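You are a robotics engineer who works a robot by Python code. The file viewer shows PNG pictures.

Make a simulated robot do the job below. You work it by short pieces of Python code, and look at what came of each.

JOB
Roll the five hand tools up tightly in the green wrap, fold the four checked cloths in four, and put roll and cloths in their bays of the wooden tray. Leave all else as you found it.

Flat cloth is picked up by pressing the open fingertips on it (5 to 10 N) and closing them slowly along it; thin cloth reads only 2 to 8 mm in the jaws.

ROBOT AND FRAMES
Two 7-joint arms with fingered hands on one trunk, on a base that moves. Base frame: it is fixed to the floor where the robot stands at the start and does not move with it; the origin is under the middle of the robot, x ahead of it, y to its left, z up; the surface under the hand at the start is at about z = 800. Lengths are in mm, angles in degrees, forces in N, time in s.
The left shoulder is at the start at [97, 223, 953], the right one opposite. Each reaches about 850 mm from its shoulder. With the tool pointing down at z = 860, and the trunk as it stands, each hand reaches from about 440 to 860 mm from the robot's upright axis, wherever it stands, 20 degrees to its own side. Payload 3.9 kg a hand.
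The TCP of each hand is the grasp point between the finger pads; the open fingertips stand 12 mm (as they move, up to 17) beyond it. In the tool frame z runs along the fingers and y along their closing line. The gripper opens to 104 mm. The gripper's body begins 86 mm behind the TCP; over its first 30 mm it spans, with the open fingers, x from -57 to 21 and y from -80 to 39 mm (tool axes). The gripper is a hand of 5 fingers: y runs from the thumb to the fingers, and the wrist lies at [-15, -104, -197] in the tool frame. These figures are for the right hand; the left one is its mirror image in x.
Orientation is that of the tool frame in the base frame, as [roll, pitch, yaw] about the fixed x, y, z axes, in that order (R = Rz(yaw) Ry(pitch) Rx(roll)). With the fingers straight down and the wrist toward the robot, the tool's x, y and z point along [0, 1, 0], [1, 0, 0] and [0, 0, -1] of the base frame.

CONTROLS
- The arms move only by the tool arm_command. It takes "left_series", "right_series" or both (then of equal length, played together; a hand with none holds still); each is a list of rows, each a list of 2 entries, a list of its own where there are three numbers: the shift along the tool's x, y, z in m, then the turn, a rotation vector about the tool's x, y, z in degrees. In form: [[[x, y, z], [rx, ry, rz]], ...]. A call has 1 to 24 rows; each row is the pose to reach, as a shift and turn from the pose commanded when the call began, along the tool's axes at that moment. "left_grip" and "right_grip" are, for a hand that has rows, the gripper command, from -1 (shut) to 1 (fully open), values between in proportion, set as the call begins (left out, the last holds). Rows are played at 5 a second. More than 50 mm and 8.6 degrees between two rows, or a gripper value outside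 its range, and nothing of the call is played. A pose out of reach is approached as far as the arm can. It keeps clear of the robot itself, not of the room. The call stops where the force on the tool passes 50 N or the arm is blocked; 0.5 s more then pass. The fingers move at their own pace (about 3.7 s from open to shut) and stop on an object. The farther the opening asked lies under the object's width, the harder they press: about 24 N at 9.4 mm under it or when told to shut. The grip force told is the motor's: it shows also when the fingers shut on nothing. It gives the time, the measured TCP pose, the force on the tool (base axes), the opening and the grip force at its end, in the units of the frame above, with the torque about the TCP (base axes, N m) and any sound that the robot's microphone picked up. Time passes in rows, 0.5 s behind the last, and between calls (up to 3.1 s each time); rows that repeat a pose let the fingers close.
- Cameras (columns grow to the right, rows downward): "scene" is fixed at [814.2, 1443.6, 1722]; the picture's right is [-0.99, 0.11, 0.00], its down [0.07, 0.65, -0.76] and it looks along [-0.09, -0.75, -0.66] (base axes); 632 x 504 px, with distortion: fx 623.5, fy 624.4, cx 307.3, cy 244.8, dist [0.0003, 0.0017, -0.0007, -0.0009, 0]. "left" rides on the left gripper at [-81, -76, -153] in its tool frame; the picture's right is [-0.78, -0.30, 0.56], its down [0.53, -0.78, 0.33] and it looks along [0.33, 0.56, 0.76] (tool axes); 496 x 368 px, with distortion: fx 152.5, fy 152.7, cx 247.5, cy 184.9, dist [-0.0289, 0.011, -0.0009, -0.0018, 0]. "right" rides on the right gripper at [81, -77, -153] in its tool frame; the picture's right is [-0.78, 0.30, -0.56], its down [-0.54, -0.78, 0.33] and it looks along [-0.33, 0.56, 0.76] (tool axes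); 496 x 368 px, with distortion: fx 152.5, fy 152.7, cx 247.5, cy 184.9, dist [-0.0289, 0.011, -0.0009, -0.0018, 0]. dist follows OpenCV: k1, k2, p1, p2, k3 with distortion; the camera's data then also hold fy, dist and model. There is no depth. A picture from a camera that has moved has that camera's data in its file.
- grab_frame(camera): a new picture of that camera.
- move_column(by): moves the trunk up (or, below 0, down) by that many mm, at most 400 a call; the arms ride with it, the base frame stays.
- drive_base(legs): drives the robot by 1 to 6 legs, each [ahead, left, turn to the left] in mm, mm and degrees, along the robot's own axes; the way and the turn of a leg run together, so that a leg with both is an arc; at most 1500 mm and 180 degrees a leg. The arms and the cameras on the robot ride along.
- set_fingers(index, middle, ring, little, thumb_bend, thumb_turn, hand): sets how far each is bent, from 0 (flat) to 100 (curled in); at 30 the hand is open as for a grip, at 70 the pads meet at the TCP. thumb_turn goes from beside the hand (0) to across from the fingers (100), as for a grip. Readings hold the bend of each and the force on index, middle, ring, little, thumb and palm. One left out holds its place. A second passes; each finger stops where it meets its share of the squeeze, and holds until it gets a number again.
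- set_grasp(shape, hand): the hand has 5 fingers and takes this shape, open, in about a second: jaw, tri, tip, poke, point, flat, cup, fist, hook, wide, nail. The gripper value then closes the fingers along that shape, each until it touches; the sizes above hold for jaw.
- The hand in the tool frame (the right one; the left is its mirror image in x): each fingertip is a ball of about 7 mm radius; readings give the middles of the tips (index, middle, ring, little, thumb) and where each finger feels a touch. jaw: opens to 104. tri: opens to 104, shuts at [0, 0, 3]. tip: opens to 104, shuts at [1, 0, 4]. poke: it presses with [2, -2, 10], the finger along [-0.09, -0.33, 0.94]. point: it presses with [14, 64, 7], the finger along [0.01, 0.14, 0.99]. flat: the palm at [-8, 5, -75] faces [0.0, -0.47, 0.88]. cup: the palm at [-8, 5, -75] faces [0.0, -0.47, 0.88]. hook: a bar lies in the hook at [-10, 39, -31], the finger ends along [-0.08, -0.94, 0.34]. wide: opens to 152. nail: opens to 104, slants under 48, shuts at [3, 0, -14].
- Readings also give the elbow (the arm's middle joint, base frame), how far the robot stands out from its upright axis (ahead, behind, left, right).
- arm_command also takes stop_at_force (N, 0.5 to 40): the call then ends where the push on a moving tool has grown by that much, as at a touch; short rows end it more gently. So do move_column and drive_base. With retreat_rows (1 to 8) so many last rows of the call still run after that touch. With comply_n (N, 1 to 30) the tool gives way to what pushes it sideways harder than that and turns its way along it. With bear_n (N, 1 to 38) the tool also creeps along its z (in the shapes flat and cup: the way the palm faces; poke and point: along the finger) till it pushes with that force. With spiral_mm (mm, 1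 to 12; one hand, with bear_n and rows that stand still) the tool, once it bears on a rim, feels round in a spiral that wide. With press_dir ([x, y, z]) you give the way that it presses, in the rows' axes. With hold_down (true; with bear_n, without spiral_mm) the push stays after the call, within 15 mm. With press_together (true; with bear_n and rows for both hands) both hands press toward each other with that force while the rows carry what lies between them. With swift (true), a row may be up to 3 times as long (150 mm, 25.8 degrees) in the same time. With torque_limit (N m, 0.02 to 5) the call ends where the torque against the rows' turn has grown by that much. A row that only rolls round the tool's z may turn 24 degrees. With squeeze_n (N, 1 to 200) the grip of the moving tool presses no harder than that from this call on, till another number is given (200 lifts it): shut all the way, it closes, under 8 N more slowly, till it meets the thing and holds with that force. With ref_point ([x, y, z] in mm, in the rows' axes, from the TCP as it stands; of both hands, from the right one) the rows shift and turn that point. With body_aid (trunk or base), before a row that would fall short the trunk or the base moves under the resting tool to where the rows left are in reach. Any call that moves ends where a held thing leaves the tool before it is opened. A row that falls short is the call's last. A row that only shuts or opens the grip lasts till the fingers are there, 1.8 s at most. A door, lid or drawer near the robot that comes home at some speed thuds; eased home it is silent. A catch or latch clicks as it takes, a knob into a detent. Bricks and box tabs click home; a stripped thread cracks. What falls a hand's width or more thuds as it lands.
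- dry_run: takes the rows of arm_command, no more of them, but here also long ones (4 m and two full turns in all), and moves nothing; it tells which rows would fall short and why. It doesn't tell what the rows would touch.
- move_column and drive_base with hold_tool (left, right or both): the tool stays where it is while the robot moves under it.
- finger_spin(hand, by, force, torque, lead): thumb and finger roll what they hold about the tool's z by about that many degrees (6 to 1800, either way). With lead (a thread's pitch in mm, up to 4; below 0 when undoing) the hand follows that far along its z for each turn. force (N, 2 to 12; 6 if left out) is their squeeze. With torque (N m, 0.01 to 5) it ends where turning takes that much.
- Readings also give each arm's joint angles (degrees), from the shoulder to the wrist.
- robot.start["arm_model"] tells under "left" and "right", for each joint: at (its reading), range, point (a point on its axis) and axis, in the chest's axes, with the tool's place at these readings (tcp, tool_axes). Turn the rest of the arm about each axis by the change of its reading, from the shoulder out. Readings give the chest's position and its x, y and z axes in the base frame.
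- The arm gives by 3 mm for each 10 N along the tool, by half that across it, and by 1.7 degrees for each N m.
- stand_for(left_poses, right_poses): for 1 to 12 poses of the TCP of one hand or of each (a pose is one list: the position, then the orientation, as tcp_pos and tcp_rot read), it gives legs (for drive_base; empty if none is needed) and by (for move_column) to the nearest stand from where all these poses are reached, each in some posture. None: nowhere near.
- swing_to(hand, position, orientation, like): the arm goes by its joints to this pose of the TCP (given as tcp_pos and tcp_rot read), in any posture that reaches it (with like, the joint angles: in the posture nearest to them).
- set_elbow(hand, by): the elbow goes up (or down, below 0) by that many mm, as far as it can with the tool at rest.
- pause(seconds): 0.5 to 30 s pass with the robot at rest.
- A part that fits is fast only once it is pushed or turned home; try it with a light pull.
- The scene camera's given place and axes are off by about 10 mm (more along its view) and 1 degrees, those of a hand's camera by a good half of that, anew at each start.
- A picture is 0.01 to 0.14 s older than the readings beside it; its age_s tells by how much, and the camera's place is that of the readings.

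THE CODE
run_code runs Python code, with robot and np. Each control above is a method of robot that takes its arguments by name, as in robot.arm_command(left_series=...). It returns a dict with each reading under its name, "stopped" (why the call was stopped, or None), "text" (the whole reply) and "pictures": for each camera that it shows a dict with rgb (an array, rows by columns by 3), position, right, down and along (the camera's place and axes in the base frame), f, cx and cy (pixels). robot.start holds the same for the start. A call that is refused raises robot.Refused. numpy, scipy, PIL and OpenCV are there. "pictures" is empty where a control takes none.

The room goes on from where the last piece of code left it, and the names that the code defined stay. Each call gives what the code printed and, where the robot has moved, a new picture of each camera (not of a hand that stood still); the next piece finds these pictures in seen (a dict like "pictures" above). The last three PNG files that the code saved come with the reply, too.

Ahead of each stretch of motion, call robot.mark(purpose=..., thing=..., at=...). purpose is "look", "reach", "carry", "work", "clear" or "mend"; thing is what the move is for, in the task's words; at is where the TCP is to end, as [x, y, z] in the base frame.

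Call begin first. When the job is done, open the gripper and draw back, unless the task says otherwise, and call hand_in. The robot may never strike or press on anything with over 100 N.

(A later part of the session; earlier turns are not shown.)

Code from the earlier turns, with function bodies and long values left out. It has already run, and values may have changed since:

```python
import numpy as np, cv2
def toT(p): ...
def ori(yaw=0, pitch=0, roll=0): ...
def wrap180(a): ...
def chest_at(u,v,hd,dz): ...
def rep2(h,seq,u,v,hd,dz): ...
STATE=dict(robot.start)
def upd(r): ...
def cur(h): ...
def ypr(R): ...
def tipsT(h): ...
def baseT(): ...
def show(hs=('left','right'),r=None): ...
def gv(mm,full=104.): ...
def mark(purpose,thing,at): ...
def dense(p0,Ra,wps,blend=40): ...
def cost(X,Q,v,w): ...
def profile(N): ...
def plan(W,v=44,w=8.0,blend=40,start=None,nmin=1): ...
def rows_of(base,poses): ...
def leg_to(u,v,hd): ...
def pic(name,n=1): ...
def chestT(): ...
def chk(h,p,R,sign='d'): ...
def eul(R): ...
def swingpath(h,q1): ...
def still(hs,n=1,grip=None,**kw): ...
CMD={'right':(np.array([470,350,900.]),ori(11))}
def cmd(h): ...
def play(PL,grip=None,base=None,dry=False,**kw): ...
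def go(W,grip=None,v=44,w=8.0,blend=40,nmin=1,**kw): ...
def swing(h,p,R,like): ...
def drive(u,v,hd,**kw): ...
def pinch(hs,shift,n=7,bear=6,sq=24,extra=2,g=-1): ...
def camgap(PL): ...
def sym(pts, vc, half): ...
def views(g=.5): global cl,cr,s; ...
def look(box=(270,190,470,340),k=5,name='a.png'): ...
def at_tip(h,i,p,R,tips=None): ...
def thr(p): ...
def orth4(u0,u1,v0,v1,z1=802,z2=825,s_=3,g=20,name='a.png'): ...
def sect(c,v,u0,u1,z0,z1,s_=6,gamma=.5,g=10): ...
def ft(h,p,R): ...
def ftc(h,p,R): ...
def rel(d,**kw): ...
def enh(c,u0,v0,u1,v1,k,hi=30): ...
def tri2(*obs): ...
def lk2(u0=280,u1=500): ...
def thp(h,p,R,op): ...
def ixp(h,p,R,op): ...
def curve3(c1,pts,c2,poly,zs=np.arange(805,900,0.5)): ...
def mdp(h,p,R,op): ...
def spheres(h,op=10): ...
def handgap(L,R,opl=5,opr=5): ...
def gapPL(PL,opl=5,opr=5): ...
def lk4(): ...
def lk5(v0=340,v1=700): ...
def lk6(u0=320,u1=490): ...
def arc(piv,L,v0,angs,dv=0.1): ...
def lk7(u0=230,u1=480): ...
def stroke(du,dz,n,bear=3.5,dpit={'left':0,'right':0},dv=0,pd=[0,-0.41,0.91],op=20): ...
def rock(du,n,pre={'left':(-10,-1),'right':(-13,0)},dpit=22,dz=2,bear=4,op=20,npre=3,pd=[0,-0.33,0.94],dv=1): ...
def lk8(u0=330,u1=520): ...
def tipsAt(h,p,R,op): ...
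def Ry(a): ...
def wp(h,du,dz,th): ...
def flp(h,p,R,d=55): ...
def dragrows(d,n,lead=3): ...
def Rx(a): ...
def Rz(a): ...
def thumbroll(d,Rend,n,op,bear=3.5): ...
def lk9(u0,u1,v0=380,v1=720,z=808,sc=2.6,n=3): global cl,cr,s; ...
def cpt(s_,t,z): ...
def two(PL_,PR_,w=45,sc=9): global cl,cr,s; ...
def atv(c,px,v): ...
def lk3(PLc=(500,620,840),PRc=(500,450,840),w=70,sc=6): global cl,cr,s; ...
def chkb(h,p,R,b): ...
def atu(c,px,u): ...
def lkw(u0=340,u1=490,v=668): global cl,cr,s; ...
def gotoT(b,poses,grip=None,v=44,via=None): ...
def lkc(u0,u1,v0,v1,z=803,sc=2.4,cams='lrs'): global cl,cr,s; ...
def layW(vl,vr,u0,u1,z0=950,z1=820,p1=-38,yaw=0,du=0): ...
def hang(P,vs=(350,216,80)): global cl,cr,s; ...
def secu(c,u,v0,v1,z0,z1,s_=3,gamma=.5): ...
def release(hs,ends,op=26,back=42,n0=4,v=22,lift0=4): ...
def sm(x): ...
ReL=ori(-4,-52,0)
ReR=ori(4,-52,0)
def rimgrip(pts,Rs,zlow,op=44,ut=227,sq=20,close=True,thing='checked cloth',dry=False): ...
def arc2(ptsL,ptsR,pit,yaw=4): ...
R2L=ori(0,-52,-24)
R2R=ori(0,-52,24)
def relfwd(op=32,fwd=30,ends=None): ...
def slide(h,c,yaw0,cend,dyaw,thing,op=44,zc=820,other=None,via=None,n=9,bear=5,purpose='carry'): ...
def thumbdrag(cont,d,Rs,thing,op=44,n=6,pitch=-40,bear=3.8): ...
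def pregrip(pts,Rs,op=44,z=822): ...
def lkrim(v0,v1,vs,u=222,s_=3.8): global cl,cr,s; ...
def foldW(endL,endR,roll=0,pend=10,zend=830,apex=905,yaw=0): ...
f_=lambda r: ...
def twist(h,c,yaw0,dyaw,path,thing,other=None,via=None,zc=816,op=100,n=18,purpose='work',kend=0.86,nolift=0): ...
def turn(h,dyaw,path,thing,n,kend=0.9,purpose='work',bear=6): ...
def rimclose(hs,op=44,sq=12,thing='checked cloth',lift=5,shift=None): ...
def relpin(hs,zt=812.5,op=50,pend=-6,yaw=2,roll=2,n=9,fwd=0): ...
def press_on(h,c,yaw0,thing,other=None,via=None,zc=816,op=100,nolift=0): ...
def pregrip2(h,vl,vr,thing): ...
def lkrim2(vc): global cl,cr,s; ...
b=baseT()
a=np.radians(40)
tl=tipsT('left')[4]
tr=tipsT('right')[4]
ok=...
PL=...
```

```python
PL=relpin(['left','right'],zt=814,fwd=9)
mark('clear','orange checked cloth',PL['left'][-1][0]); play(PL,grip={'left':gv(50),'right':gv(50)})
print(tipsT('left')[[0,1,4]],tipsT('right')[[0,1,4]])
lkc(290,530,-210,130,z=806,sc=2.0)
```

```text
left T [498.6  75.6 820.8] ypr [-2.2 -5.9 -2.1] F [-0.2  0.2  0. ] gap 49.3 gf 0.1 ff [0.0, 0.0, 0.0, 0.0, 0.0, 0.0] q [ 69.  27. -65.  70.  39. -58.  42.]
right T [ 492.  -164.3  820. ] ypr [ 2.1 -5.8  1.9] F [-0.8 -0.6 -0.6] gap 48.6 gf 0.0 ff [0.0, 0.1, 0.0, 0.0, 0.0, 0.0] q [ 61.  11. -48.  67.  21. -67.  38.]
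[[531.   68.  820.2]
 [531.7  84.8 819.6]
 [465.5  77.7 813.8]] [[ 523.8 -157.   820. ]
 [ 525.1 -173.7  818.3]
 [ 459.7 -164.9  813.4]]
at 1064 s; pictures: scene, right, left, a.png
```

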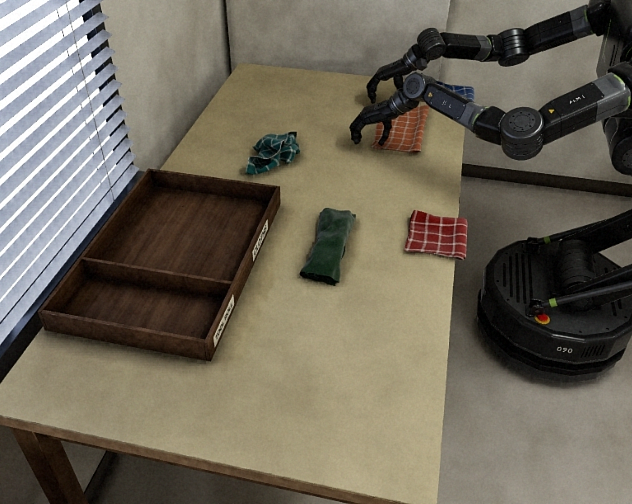

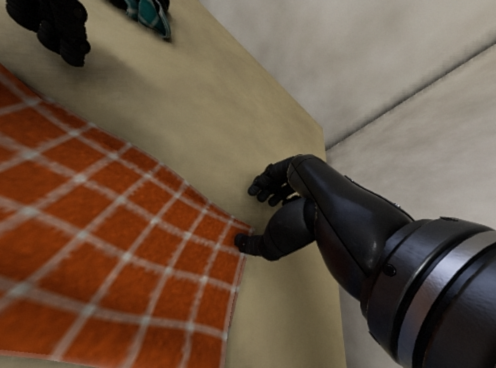

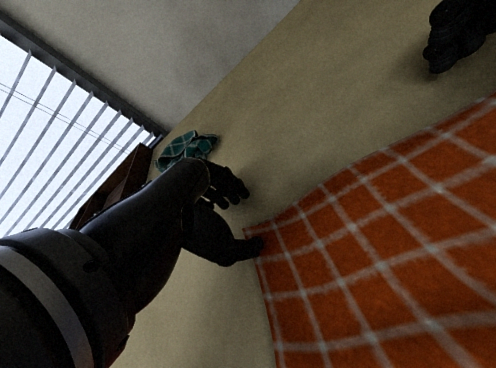

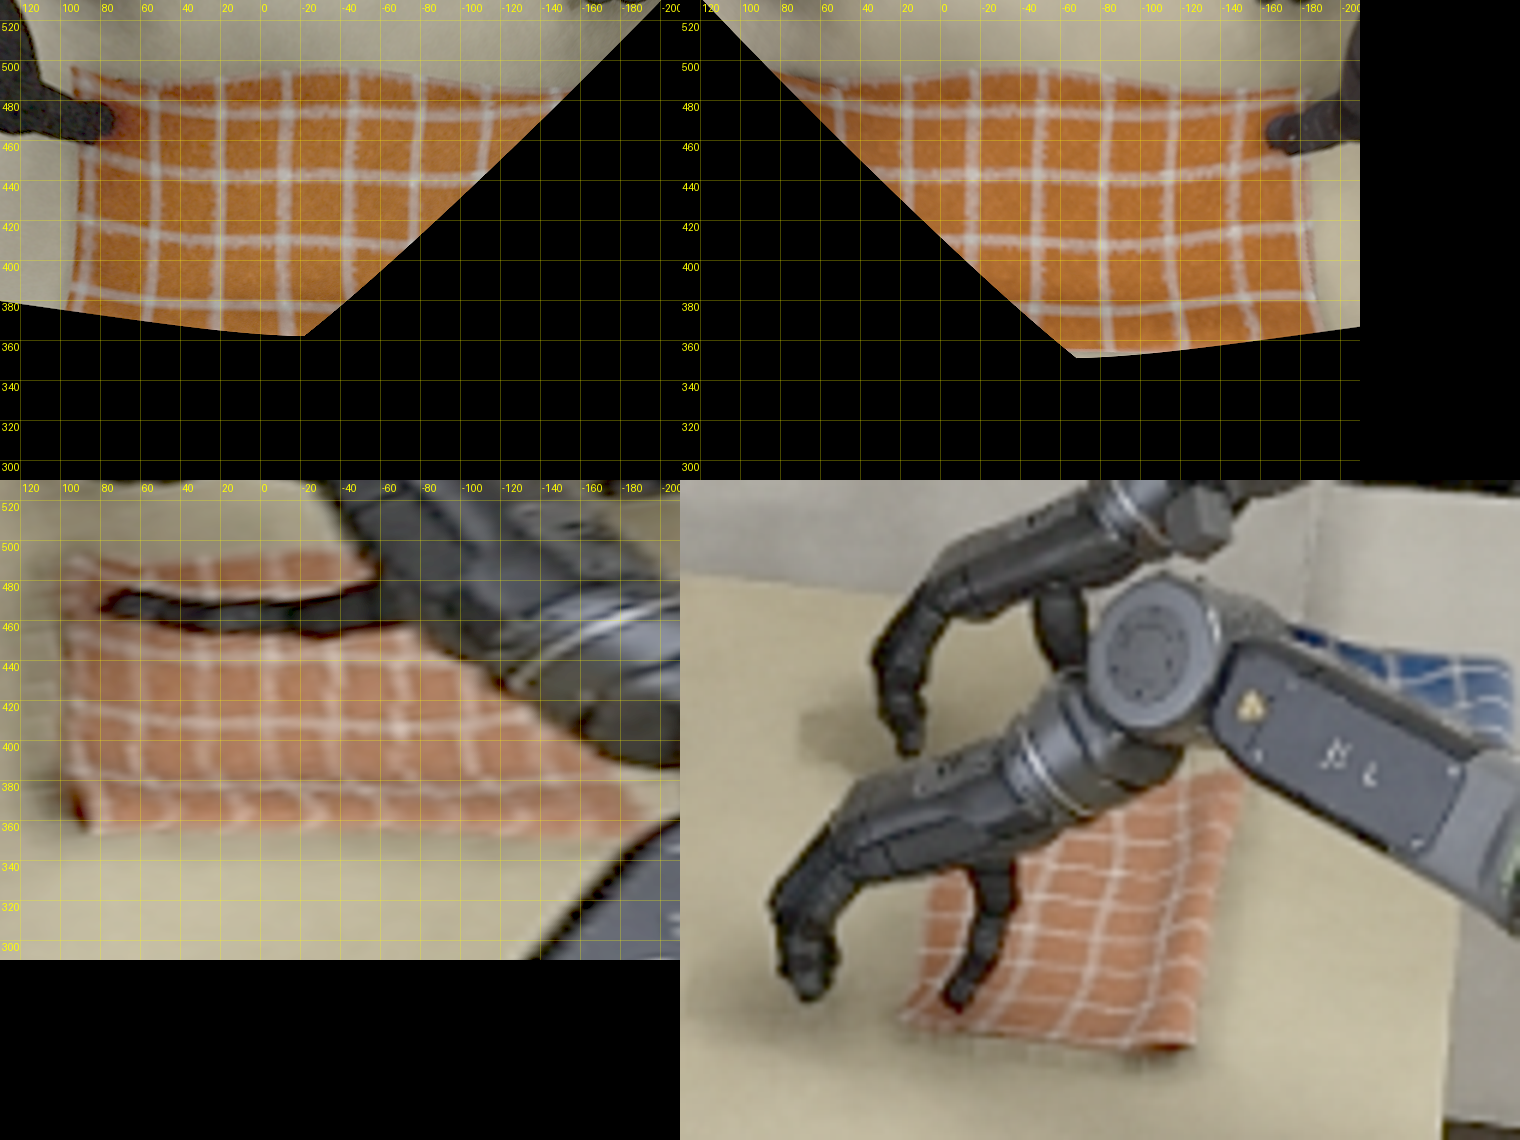

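```python
for h,y0 in (('right',-42),('right',-35),('left',-50),('left',-60)):
    print(h,y0,[f_(chk(h,np.array([u,v,815.]),ori(y0+d,-1,0))) for u,v,d in ((422,-45,0),(400,-65,45),(385,-84,80),(352,-90,90))])
```

```text
right -42 [None, (34, [82, 11, -91, 78, 42, -70, 74]), (44, [80, 22, -88, 83, 59, -51, 30]), (49, [80, 26, -89, 89, 65, -48, 20])]
right -35 [None, (35, [82, 13, -91, 79, 44, -65, 66]), (45, [80, 22, -86, 81, 65, -49, 18]), (49, [80, 26, -87, 87, 72, -47, 7])]
left -50 [(47, [80, 25, -85, 71, 81, -47, -5]), (42, [79, 20, -86, 85, 40, -69, 68]), (28, [91, 5, -105, 76, 53, -84, 109]), (23, [93, 2, -108, 79, 58, -91, 122])]
left -60 [(46, [85, 23, -93, 66, 99, -44, -24]), (44, [78, 22, -85, 85, 44, -63, 56]), (32, [86, 10, -98, 81, 45, -83, 98]), (28, [94, 5, -109, 84, 56, -85, 116])]
at 1064 s; pictures: none, as the robot has not moved
```

```python
pl,Rl=cmd('left'); pr,Rr=cmd('right')
if press_on('left',(422,-45),-55,'orange checked cloth',op=94,other={'right':[(pr+[0,0,40],Rr),(np.array([400,-330,905.]),ori(6,-22,8))]},via=[(pl+[4,0,40],Rl),(np.array([450,10,885.]),ori(-30,-3,0))],nolift=2):
    turn('left',90,[(0.5,402,-68),(0.8,385,-85),(1,351,-90)],'orange checked cloth',n=16,kend=0.85)
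    lkc(180,520,-220,40,z=805,sc=1.7)
```

```text
(np.float64(47.7), 34, 34)
dry 10 every row is in reach
left fingertips at the last pose, as now bent (base frame): [[391.0, -207.0, 823.0], [407.0, -202.0, 823.0], [424.0, -198.0, 827.0], [438.0, -196.0, 840.0], [378.0, -143.0, 823.0]]
right fingertips at the last pose, as now bent (base frame): [[311.0, -439.0, 912.0], [308.0, -455.0, 909.0], [305.0, -472.0, 911.0], [300.0, -487.0, 921.0], [251.0, -432.0, 887.0]]
left T [493.5  63.5 863.3] ypr [-6.8 -5.6 -1.4] F [-0.1 -0.   0.1] gap 49.3 gf 0.0 ff [0.0, 0.1, 0.0, 0.1, 0.0, 0.0] q [ 72.  28. -63.  73.  43. -62.  37.]
right T [ 488.1 -170.9  859. ] ypr [ 2.1 -6.2  2.4] F [-0.4 -0.7 -0.6] gap 49.0 gf 0.1 ff [0.0, 0.0, 0.0, 0.0, 0.1, 0.0] q [ 63.  13. -46.  72.  23. -72.  37.]
left T [422.7 -46.3 826.8] ypr [-55.2  -0.6   0. ] F [-0.1 -0.   0.3] gap 95.5 gf 0.1 ff [0.0, 0.0, 0.1, 0.0, 0.0, 0.0] q [ 71.  22. -65.  69.  74. -59. -16.]
right T [ 401.5 -331.2  902.1] ypr [  5.9 -21.9   8. ] F [-0.8 -0.2 -1.3] gap 48.6 gf 0.1 ff [0.0, 0.0, 0.0, 0.0, 0.0, 0.1] q [ 41.  47. -31. 107.  37. -56.  34.]
left T [422.2 -46.5 813.8] ypr [-55.2  -0.6   0. ] F [-0.2  0.   1.2] gap 95.5 gf 0.0 ff [0.0, 0.0, 0.0, 0.1, 0.0, 0.1] q [ 70.  21. -66.  68.  73. -58. -16.]
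[[447.3 -94.9 811.1]
 [462.3 -84.6 810.4]
 [476.1 -74.6 814.7]
 [487.9 -65.1 831.3]
 [390.6  -1.3 810.4]]
max turn 7.517540928833959
left T [352.4 -90.7 813.4] ypr [34.7 -0.8 -0.5] F [1.1 0.1 6. ] gap 94.1 gf 0.7 ff [0.0, 0.1, 0.1, 0.1, 0.0, 0.1] q [  62.    2.  -66.   82.   14. -108.   91.]
[[ 396.9  -66.7  809.3]
 [ 388.5  -51.8  810. ]
 [ 376.1  -41.2  813.3]
 [ 366.9  -27.3  828.7]
 [ 310.1 -119.7  809.3]]
at 1073 s; pictures: scene, right, left, a.png
```

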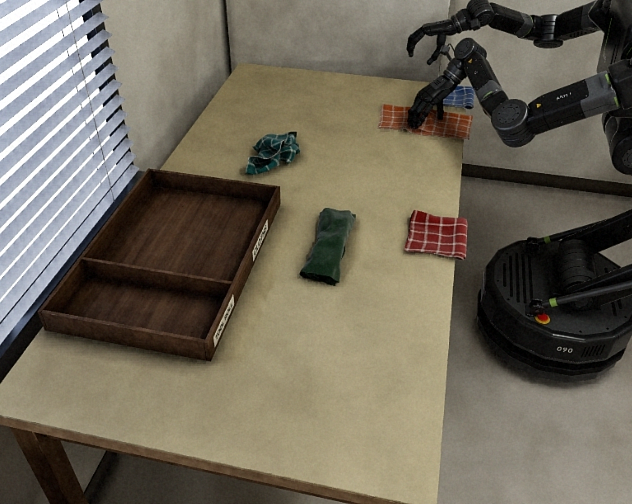

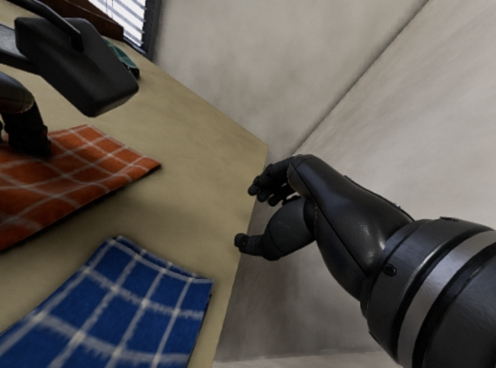

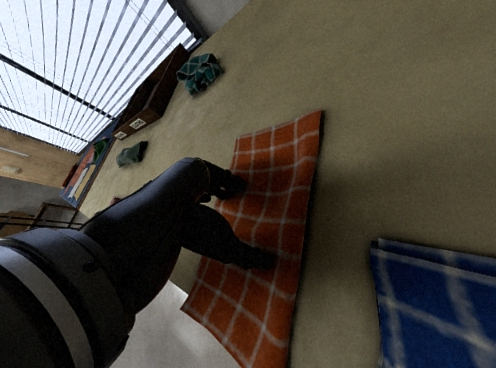

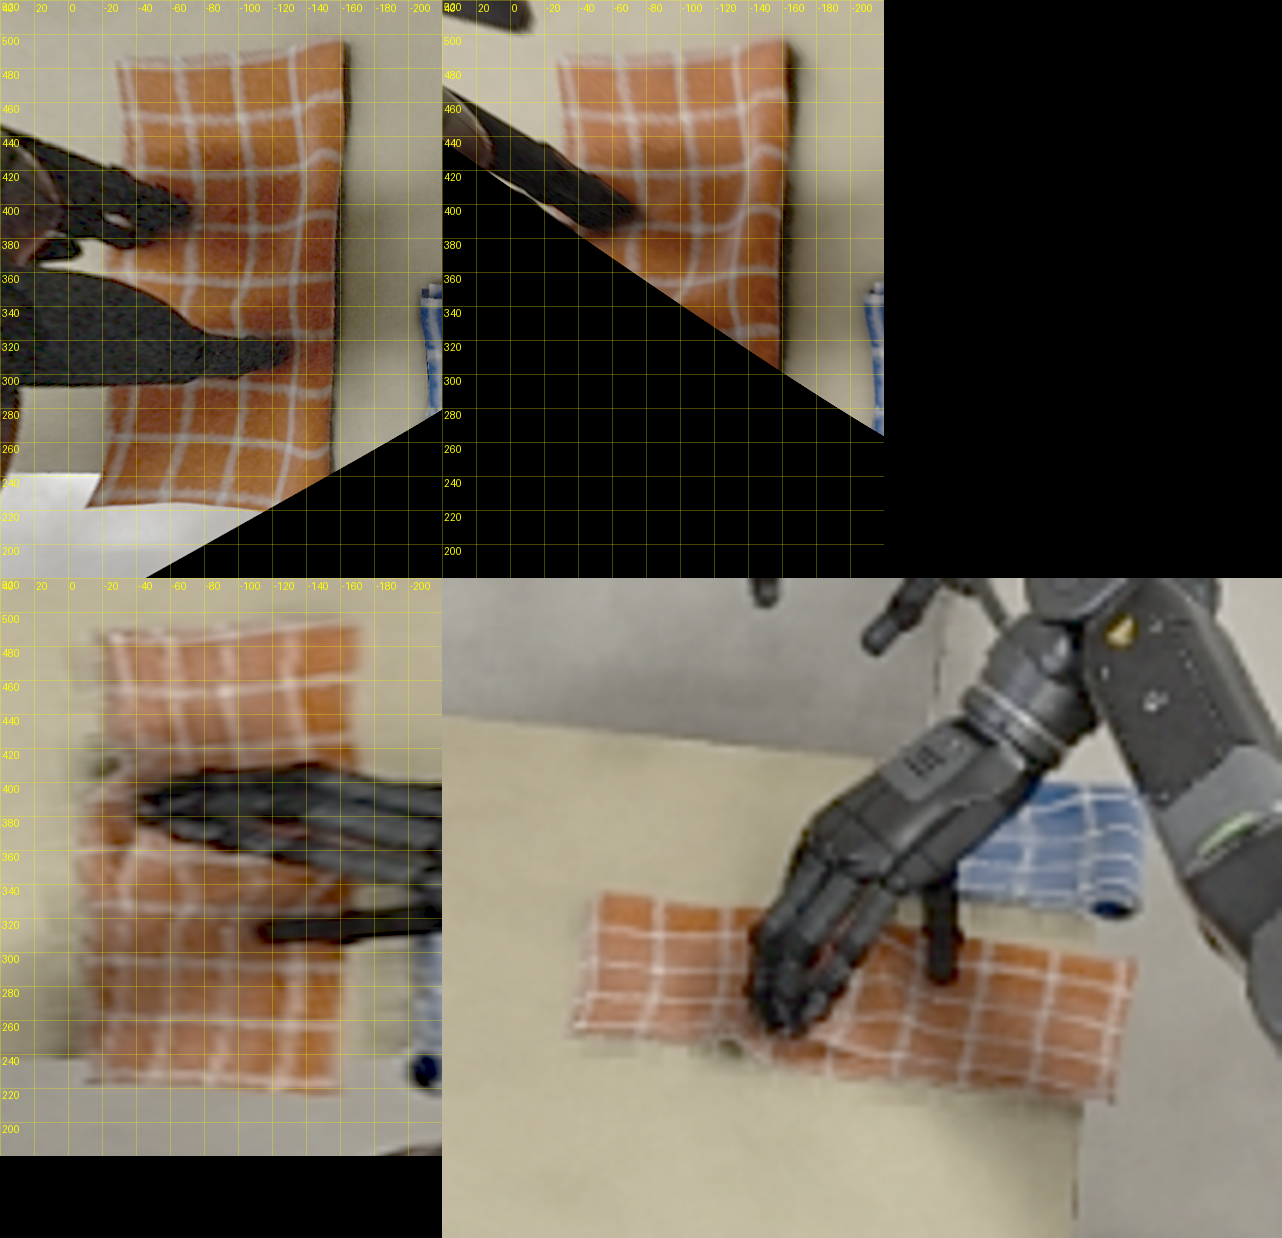

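```python
CMD.pop('left',None); p,R=cur('left')
play({'left':[(p+np.array([-8*k,0,0]),Rz(1.5*k)@R) for k in (0,0.5,1)]},bear_n=6); CMD.pop('left',None)
if pregrip2('left',-40,-138,'short edge of the orange checked cloth'): lkrim2(-90)
```

```text
left T [344.5 -90.7 813.4] ypr [36.6 -0.7 -0.6] F [1.5 0.1 5.8] gap 92.0 gf 1.4 ff [0.0, 0.0, 0.0, 0.0, 0.0, 0.0] q [  61.    2.  -65.   83.   13. -110.   93.]
14 (np.float64(35.1), 34, 34)
dry 14 every row is in reach
left fingertips at the last pose, as now bent (base frame): [[220.0, -120.0, 894.0], [231.0, -106.0, 894.0], [235.0, -90.0, 889.0], [237.0, -69.0, 894.0], [164.0, -94.0, 816.0]]
right fingertips at the last pose, as now bent (base frame): [[184.0, -200.0, 884.0], [184.0, -216.0, 879.0], [182.0, -233.0, 878.0], [173.0, -249.0, 883.0], [145.0, -193.0, 831.0]]
left T [336.  -86.2 842.7] ypr [31.8 -2.2 -2.1] F [-0.3 -0.1  0.1] gap 94.1 gf 0.1 ff [0.1, 0.0, 0.0, 0.0, 0.0, 0.1] q [  62.    5.  -65.   91.   14. -112.   90.]
right T [ 368.4 -315.4  898.3] ypr [  6.1 -27.4   9.8] F [-1.  -0.9 -1.5] gap 49.0 gf 0.1 ff [0.1, 0.1, 0.0, 0.0, 0.0, 0.0] q [ 32.  49. -27. 116.  29. -51.  40.]
left T [214.1 -38.  858.7] ypr [ -0.4 -51.7 -23.6] F [-0.3 -0.2  1.1] gap 44.4 gf 0.1 ff [0.0, 0.0, 0.0, 0.1, 0.1, 0.0] q [ 25.  44. -73. 131. -58. -58. 102.]
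right T [ 214.  -139.2  860.2] ypr [  0.2 -51.9  23.7] F [-2.1  0.1 -2.2] gap 43.4 gf 0.1 ff [0.0, 0.0, 0.0, 0.0, 0.0, 0.1] q [-14.  12. -25. 131. -26. -19.  42.]
at 1079 s; pictures: scene, right, left, a.png
```

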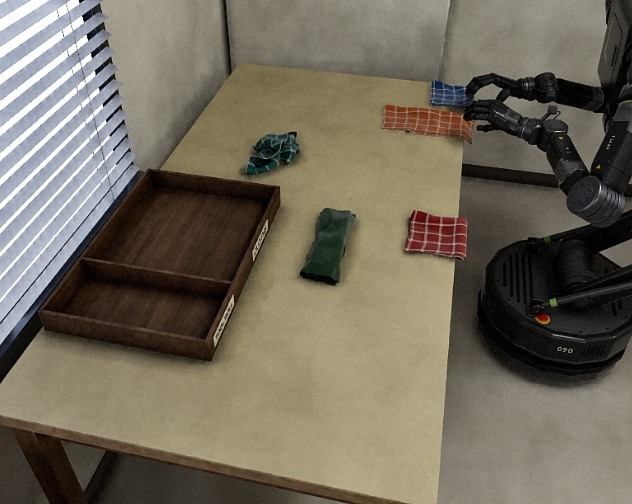

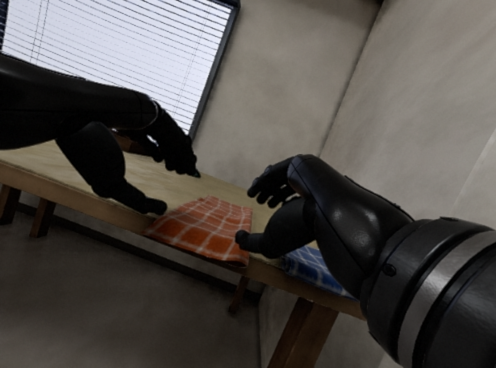

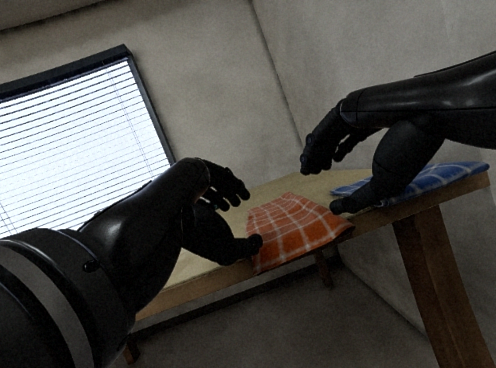

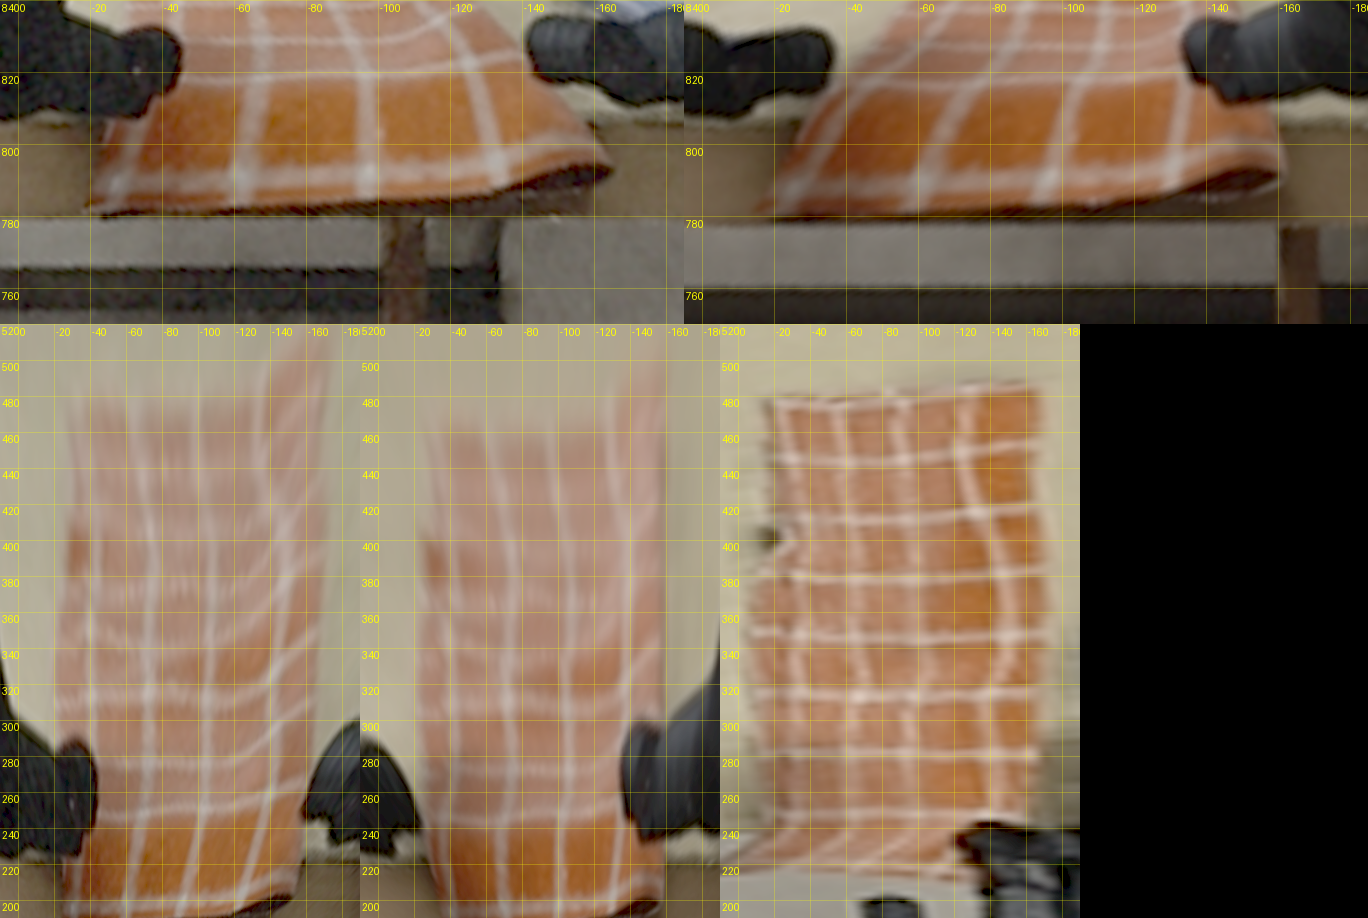

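```python
ok=rimgrip({'left':-39,'right':-141},{'left':R2L,'right':R2R},{'left':771,'right':777},close=False,thing='short edge of the orange checked cloth')
if ok:
    rimclose(['left','right'],thing='orange checked cloth',lift=7,sq=14)
    sp=cmd('left')[0][1]-cmd('right')[0][1]; print(sp)
    W=foldW((449,-93+sp/2+1),(459,-93-sp/2-1),roll=24,pend=12,zend=831)
    PL=plan(W,v=24,blend=25,start={h:cmd(h) for h in W}); print(gapPL(PL)); r=play(PL,dry=True)
    print(toT(STATE['left_elbow']),toT(STATE['right_elbow']))
    two((222,-39,805),(222,-141,805),w=50,sc=7)
```

```text
(np.float64(35.8), 34, 34)
dry 8 every row is in reach
left fingertips at the last pose, as now bent (base frame): [[234.0, -122.0, 847.0], [244.0, -109.0, 843.0], [253.0, -94.0, 842.0], [255.0, -76.0, 847.0], [202.0, -106.0, 800.0]]
right fingertips at the last pose, as now bent (base frame): [[208.0, -211.0, 848.0], [208.0, -227.0, 844.0], [206.0, -244.0, 843.0], [197.0, -260.0, 847.0], [172.0, -205.0, 801.0]]
left T [241.8 -36.5 824.9] ypr [ -0.3 -51.7 -23.6] F [-0.3 -0.4  0.8] gap 44.4 gf 0.0 ff [0.0, 0.0, 0.0, 0.0, 0.1, 0.1] q [ 25.  42. -72. 122. -61. -54. 109.]
right T [ 243.8 -143.   826.6] ypr [  0.2 -51.9  23.7] F [-2.5  0.2 -2.3] gap 43.4 gf 0.1 ff [0.0, 0.1, 0.0, 0.0, 0.2, 0.1] q [-11.  11. -23. 122. -26. -13.  43.]
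[[261.2 -43.8 847.2]
 [225.1 -37.6 799.6]]
[[ 262.7 -136.2  848.6]
 [ 227.2 -141.1  801.3]]
left T [228.9 -36.7 819.2] ypr [ -0.3 -51.7 -23.8] F [-0.2 -0.3  0.9] gap 0.0 gf 10.7 ff [0.1, 0.0, 0.0, 0.0, 0.0, 0.0] q [ 23.  42. -72. 123. -64. -54. 109.]
right T [ 230.3 -143.1  818.4] ypr [  0.2 -51.9  23.7] F [-1.9  0.  -2.2] gap 0.0 gf 14.6 ff [0.0, 0.0, 0.0, 0.0, 0.1, 0.0] q [-14.  10. -22. 122. -27. -11.  42.]
[[232.  -43.4 820.5]
 [238.1 -28.5 815.3]
 [238.1 -10.5 812.5]
 [224.5 -37.3 806.7]]
[[ 233.3 -136.   821.3]
 [ 237.9 -151.3  813.4]
 [ 239.  -168.7  811.7]
 [ 227.4 -141.6  809.3]]
104.98854713304036
(np.float64(39.2), 34, 34)
dry 14 every row is in reach
left fingertips at the last pose, as now bent (base frame): [[414.0, -184.0, 825.0], [418.0, -169.0, 817.0], [420.0, -151.0, 816.0], [427.0, -135.0, 821.0], [403.0, -173.0, 825.0]]
right fingertips at the last pose, as now bent (base frame): [[399.0, -275.0, 828.0], [389.0, -290.0, 819.0], [382.0, -306.0, 818.0], [379.0, -324.0, 822.0], [384.0, -278.0, 828.0]]
[-67.3 343.  880. ] [-245.9 -359.6  808. ]
at 1085 s; pictures: scene, right, left, b.png
```

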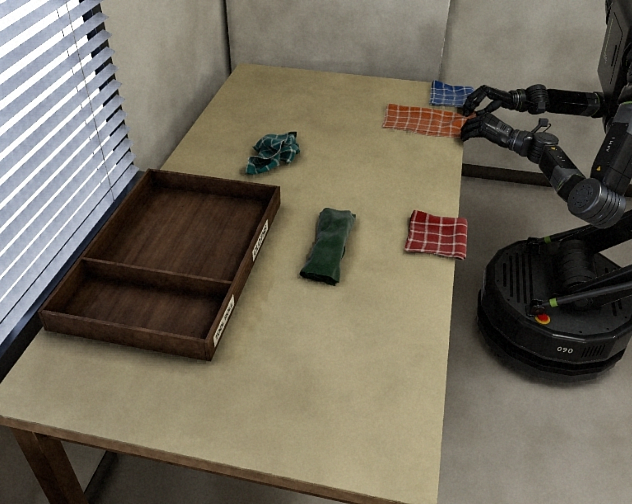

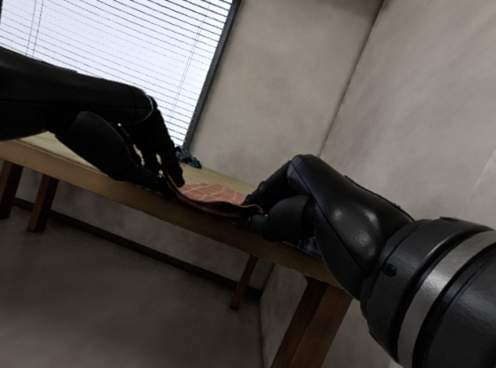

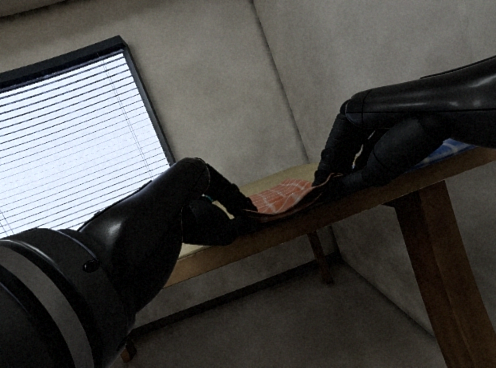

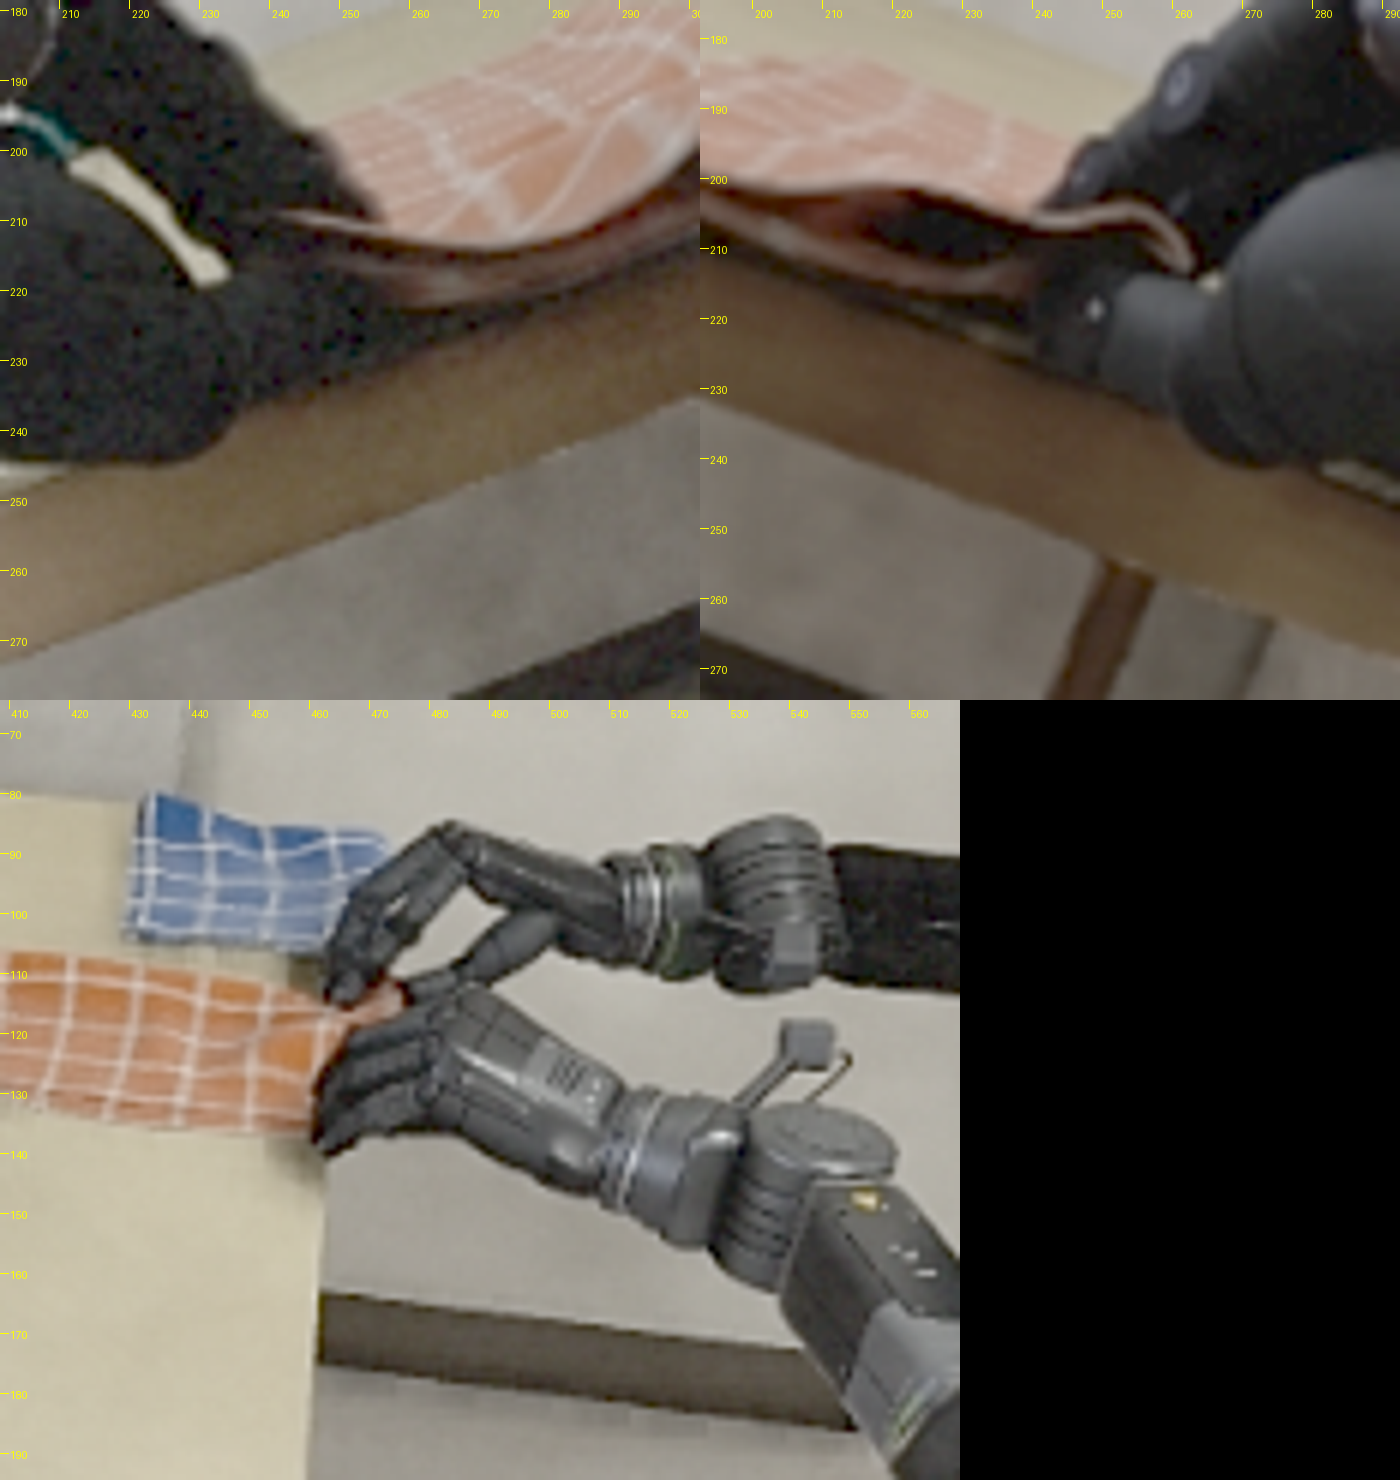

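```python
import inspect
mark('work','orange checked cloth',PL['left'][-1][0]); r=play(PL)
lkc(290,530,-210,30,z=808,sc=2.4)
```

```text
left T [448.6 -39.9 827.4] ypr [ -0.3  12.4 -23.8] F [-0.  -1.5  0.4] gap 0.0 gf 14.0 ff [0.0, 0.0, 0.1, 0.1, 0.0, 0.0] q [ 71.  20. -63.  66.  61. -63.  49.]
right T [ 460.7 -147.4  828.9] ypr [ 0.1 12.3 24.2] F [-0.7  1.4 -0.6] gap 0.0 gf 14.2 ff [0.0, 0.0, 0.1, 0.1, 0.0, 0.0] q [ 60.   9. -32.  62.  39. -76.  34.]
at 1089 s; pictures: scene, right, left, a.png
```

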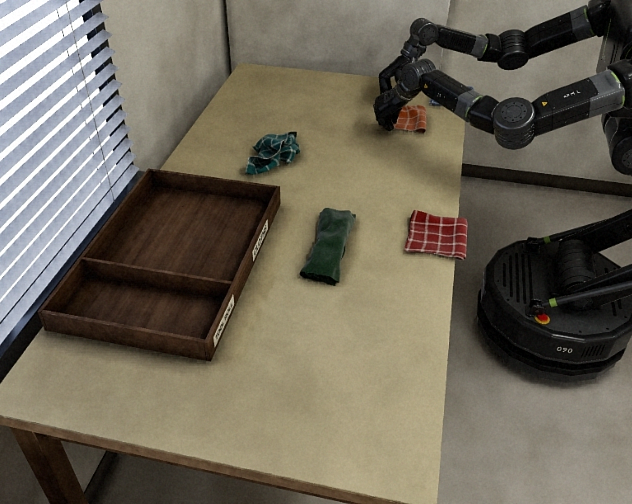

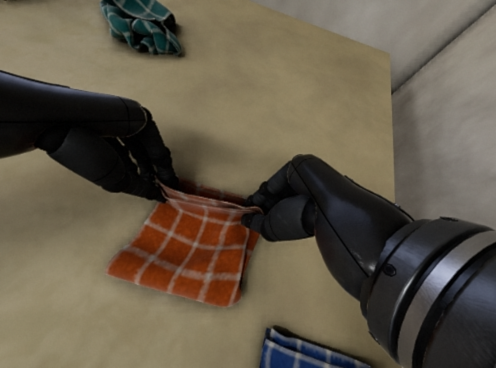

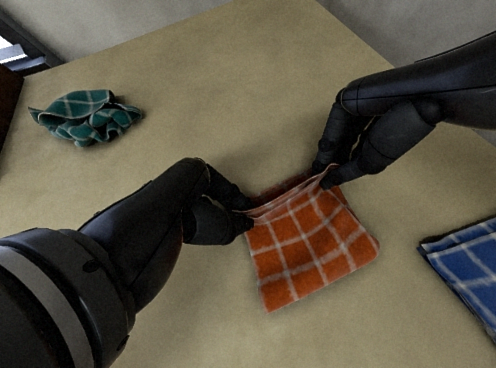

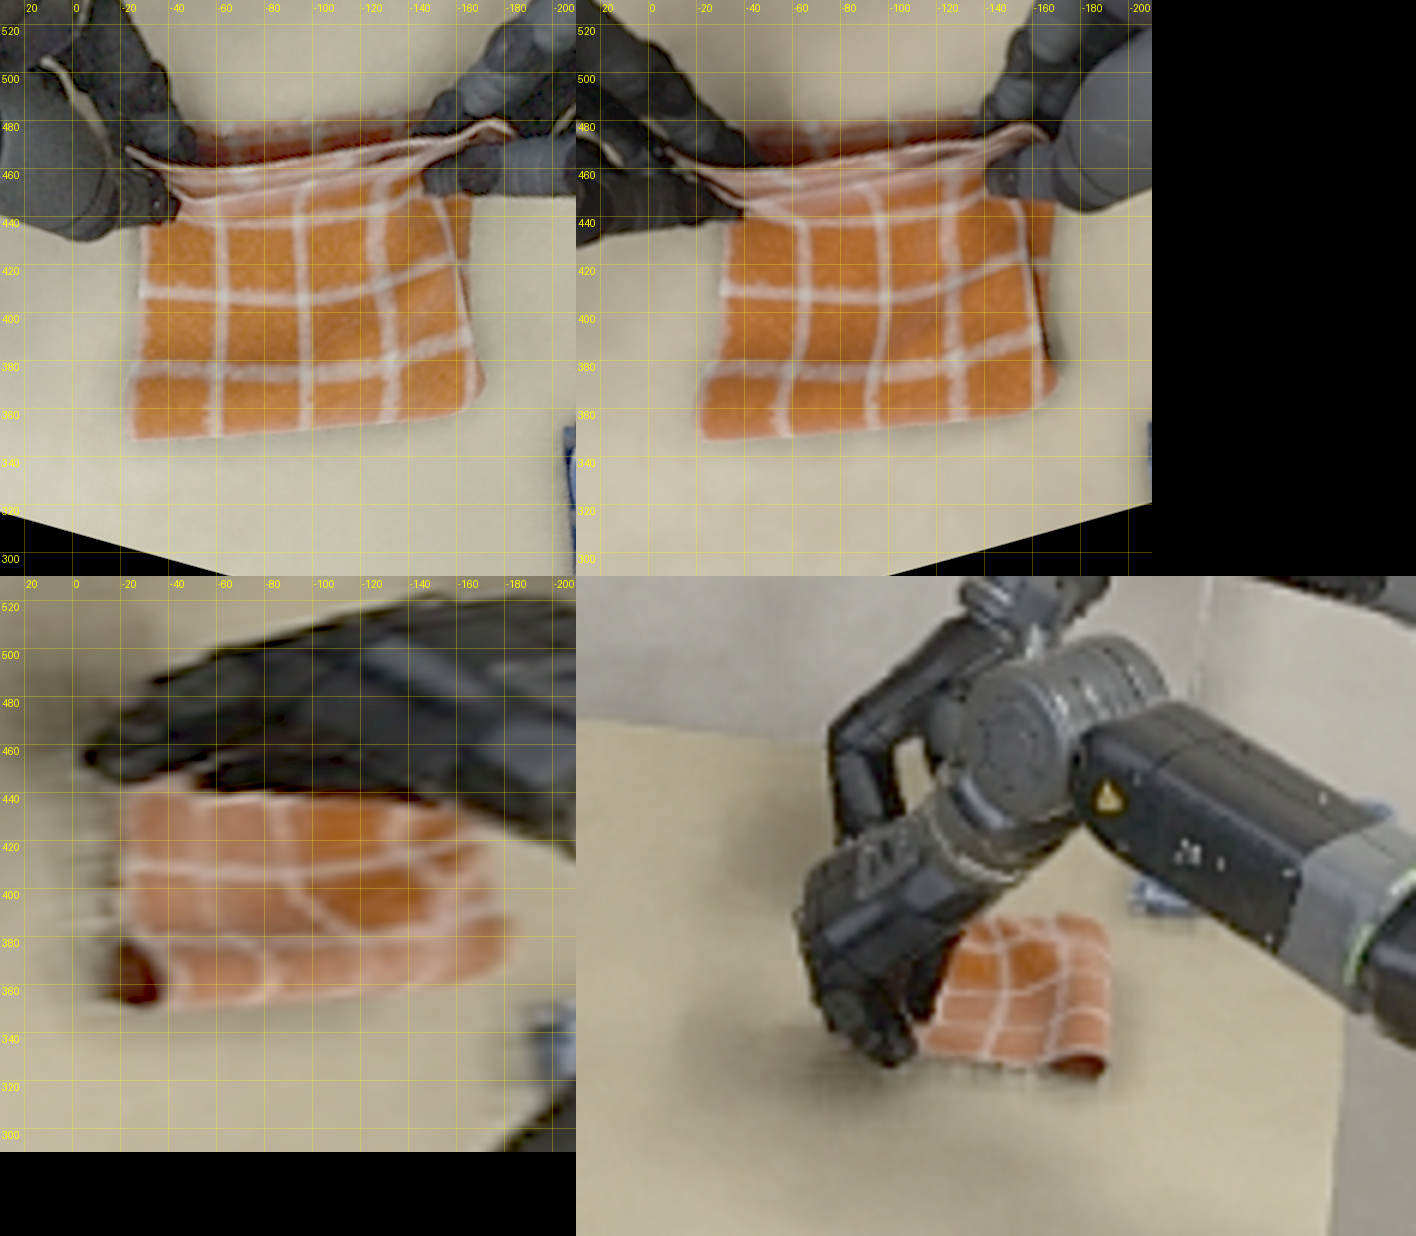

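```python
import linecache
ks=[k for k in linecache.cache if k.startswith('code')]
PL=relpin(['left','right'],zt=820,pend=-14,yaw=0,roll=24,op=46,fwd=9)
print(gapPL(PL,46,46))
mark('clear','orange checked cloth',PL['left'][-1][0]); play(PL,grip={'left':gv(46),'right':gv(46)})
print(tipsT('left'),tipsT('right'))
lkc(290,530,-210,30,z=808,sc=2.4)
```

```text
(np.float64(42.3), 34, 34)
left T [480.3 -39.5 829.4] ypr [ -0.3 -13.5 -24.1] F [-0.3 -0.2  0.2] gap 45.1 gf 0.0 ff [0.1, 0.1, 0.1, 0.1, 0.0, 0.1] q [ 64.  25. -65.  77.  34. -43.  62.]
right T [ 492.2 -148.   830. ] ypr [  0.2 -13.9  24.2] F [-0.8 -0.4 -1.5] gap 47.2 gf 0.0 ff [0.0, 0.0, 0.1, 0.0, 0.1, 0.1] q [ 49.  12. -32.  74.  27. -52.  34.]
[[510.1 -46.9 835.2]
 [511.6 -30.8 828.3]
 [513.5 -15.  825.7]
 [513.6   4.7 830.2]
 [450.6 -40.7 819.2]] [[ 521.  -140.6  836.2]
 [ 524.6 -156.8  829. ]
 [ 523.3 -172.7  826.2]
 [ 525.9 -191.2  831.4]
 [ 463.1 -146.6  820.1]]
at 1091 s; pictures: scene, right, left, a.png
```

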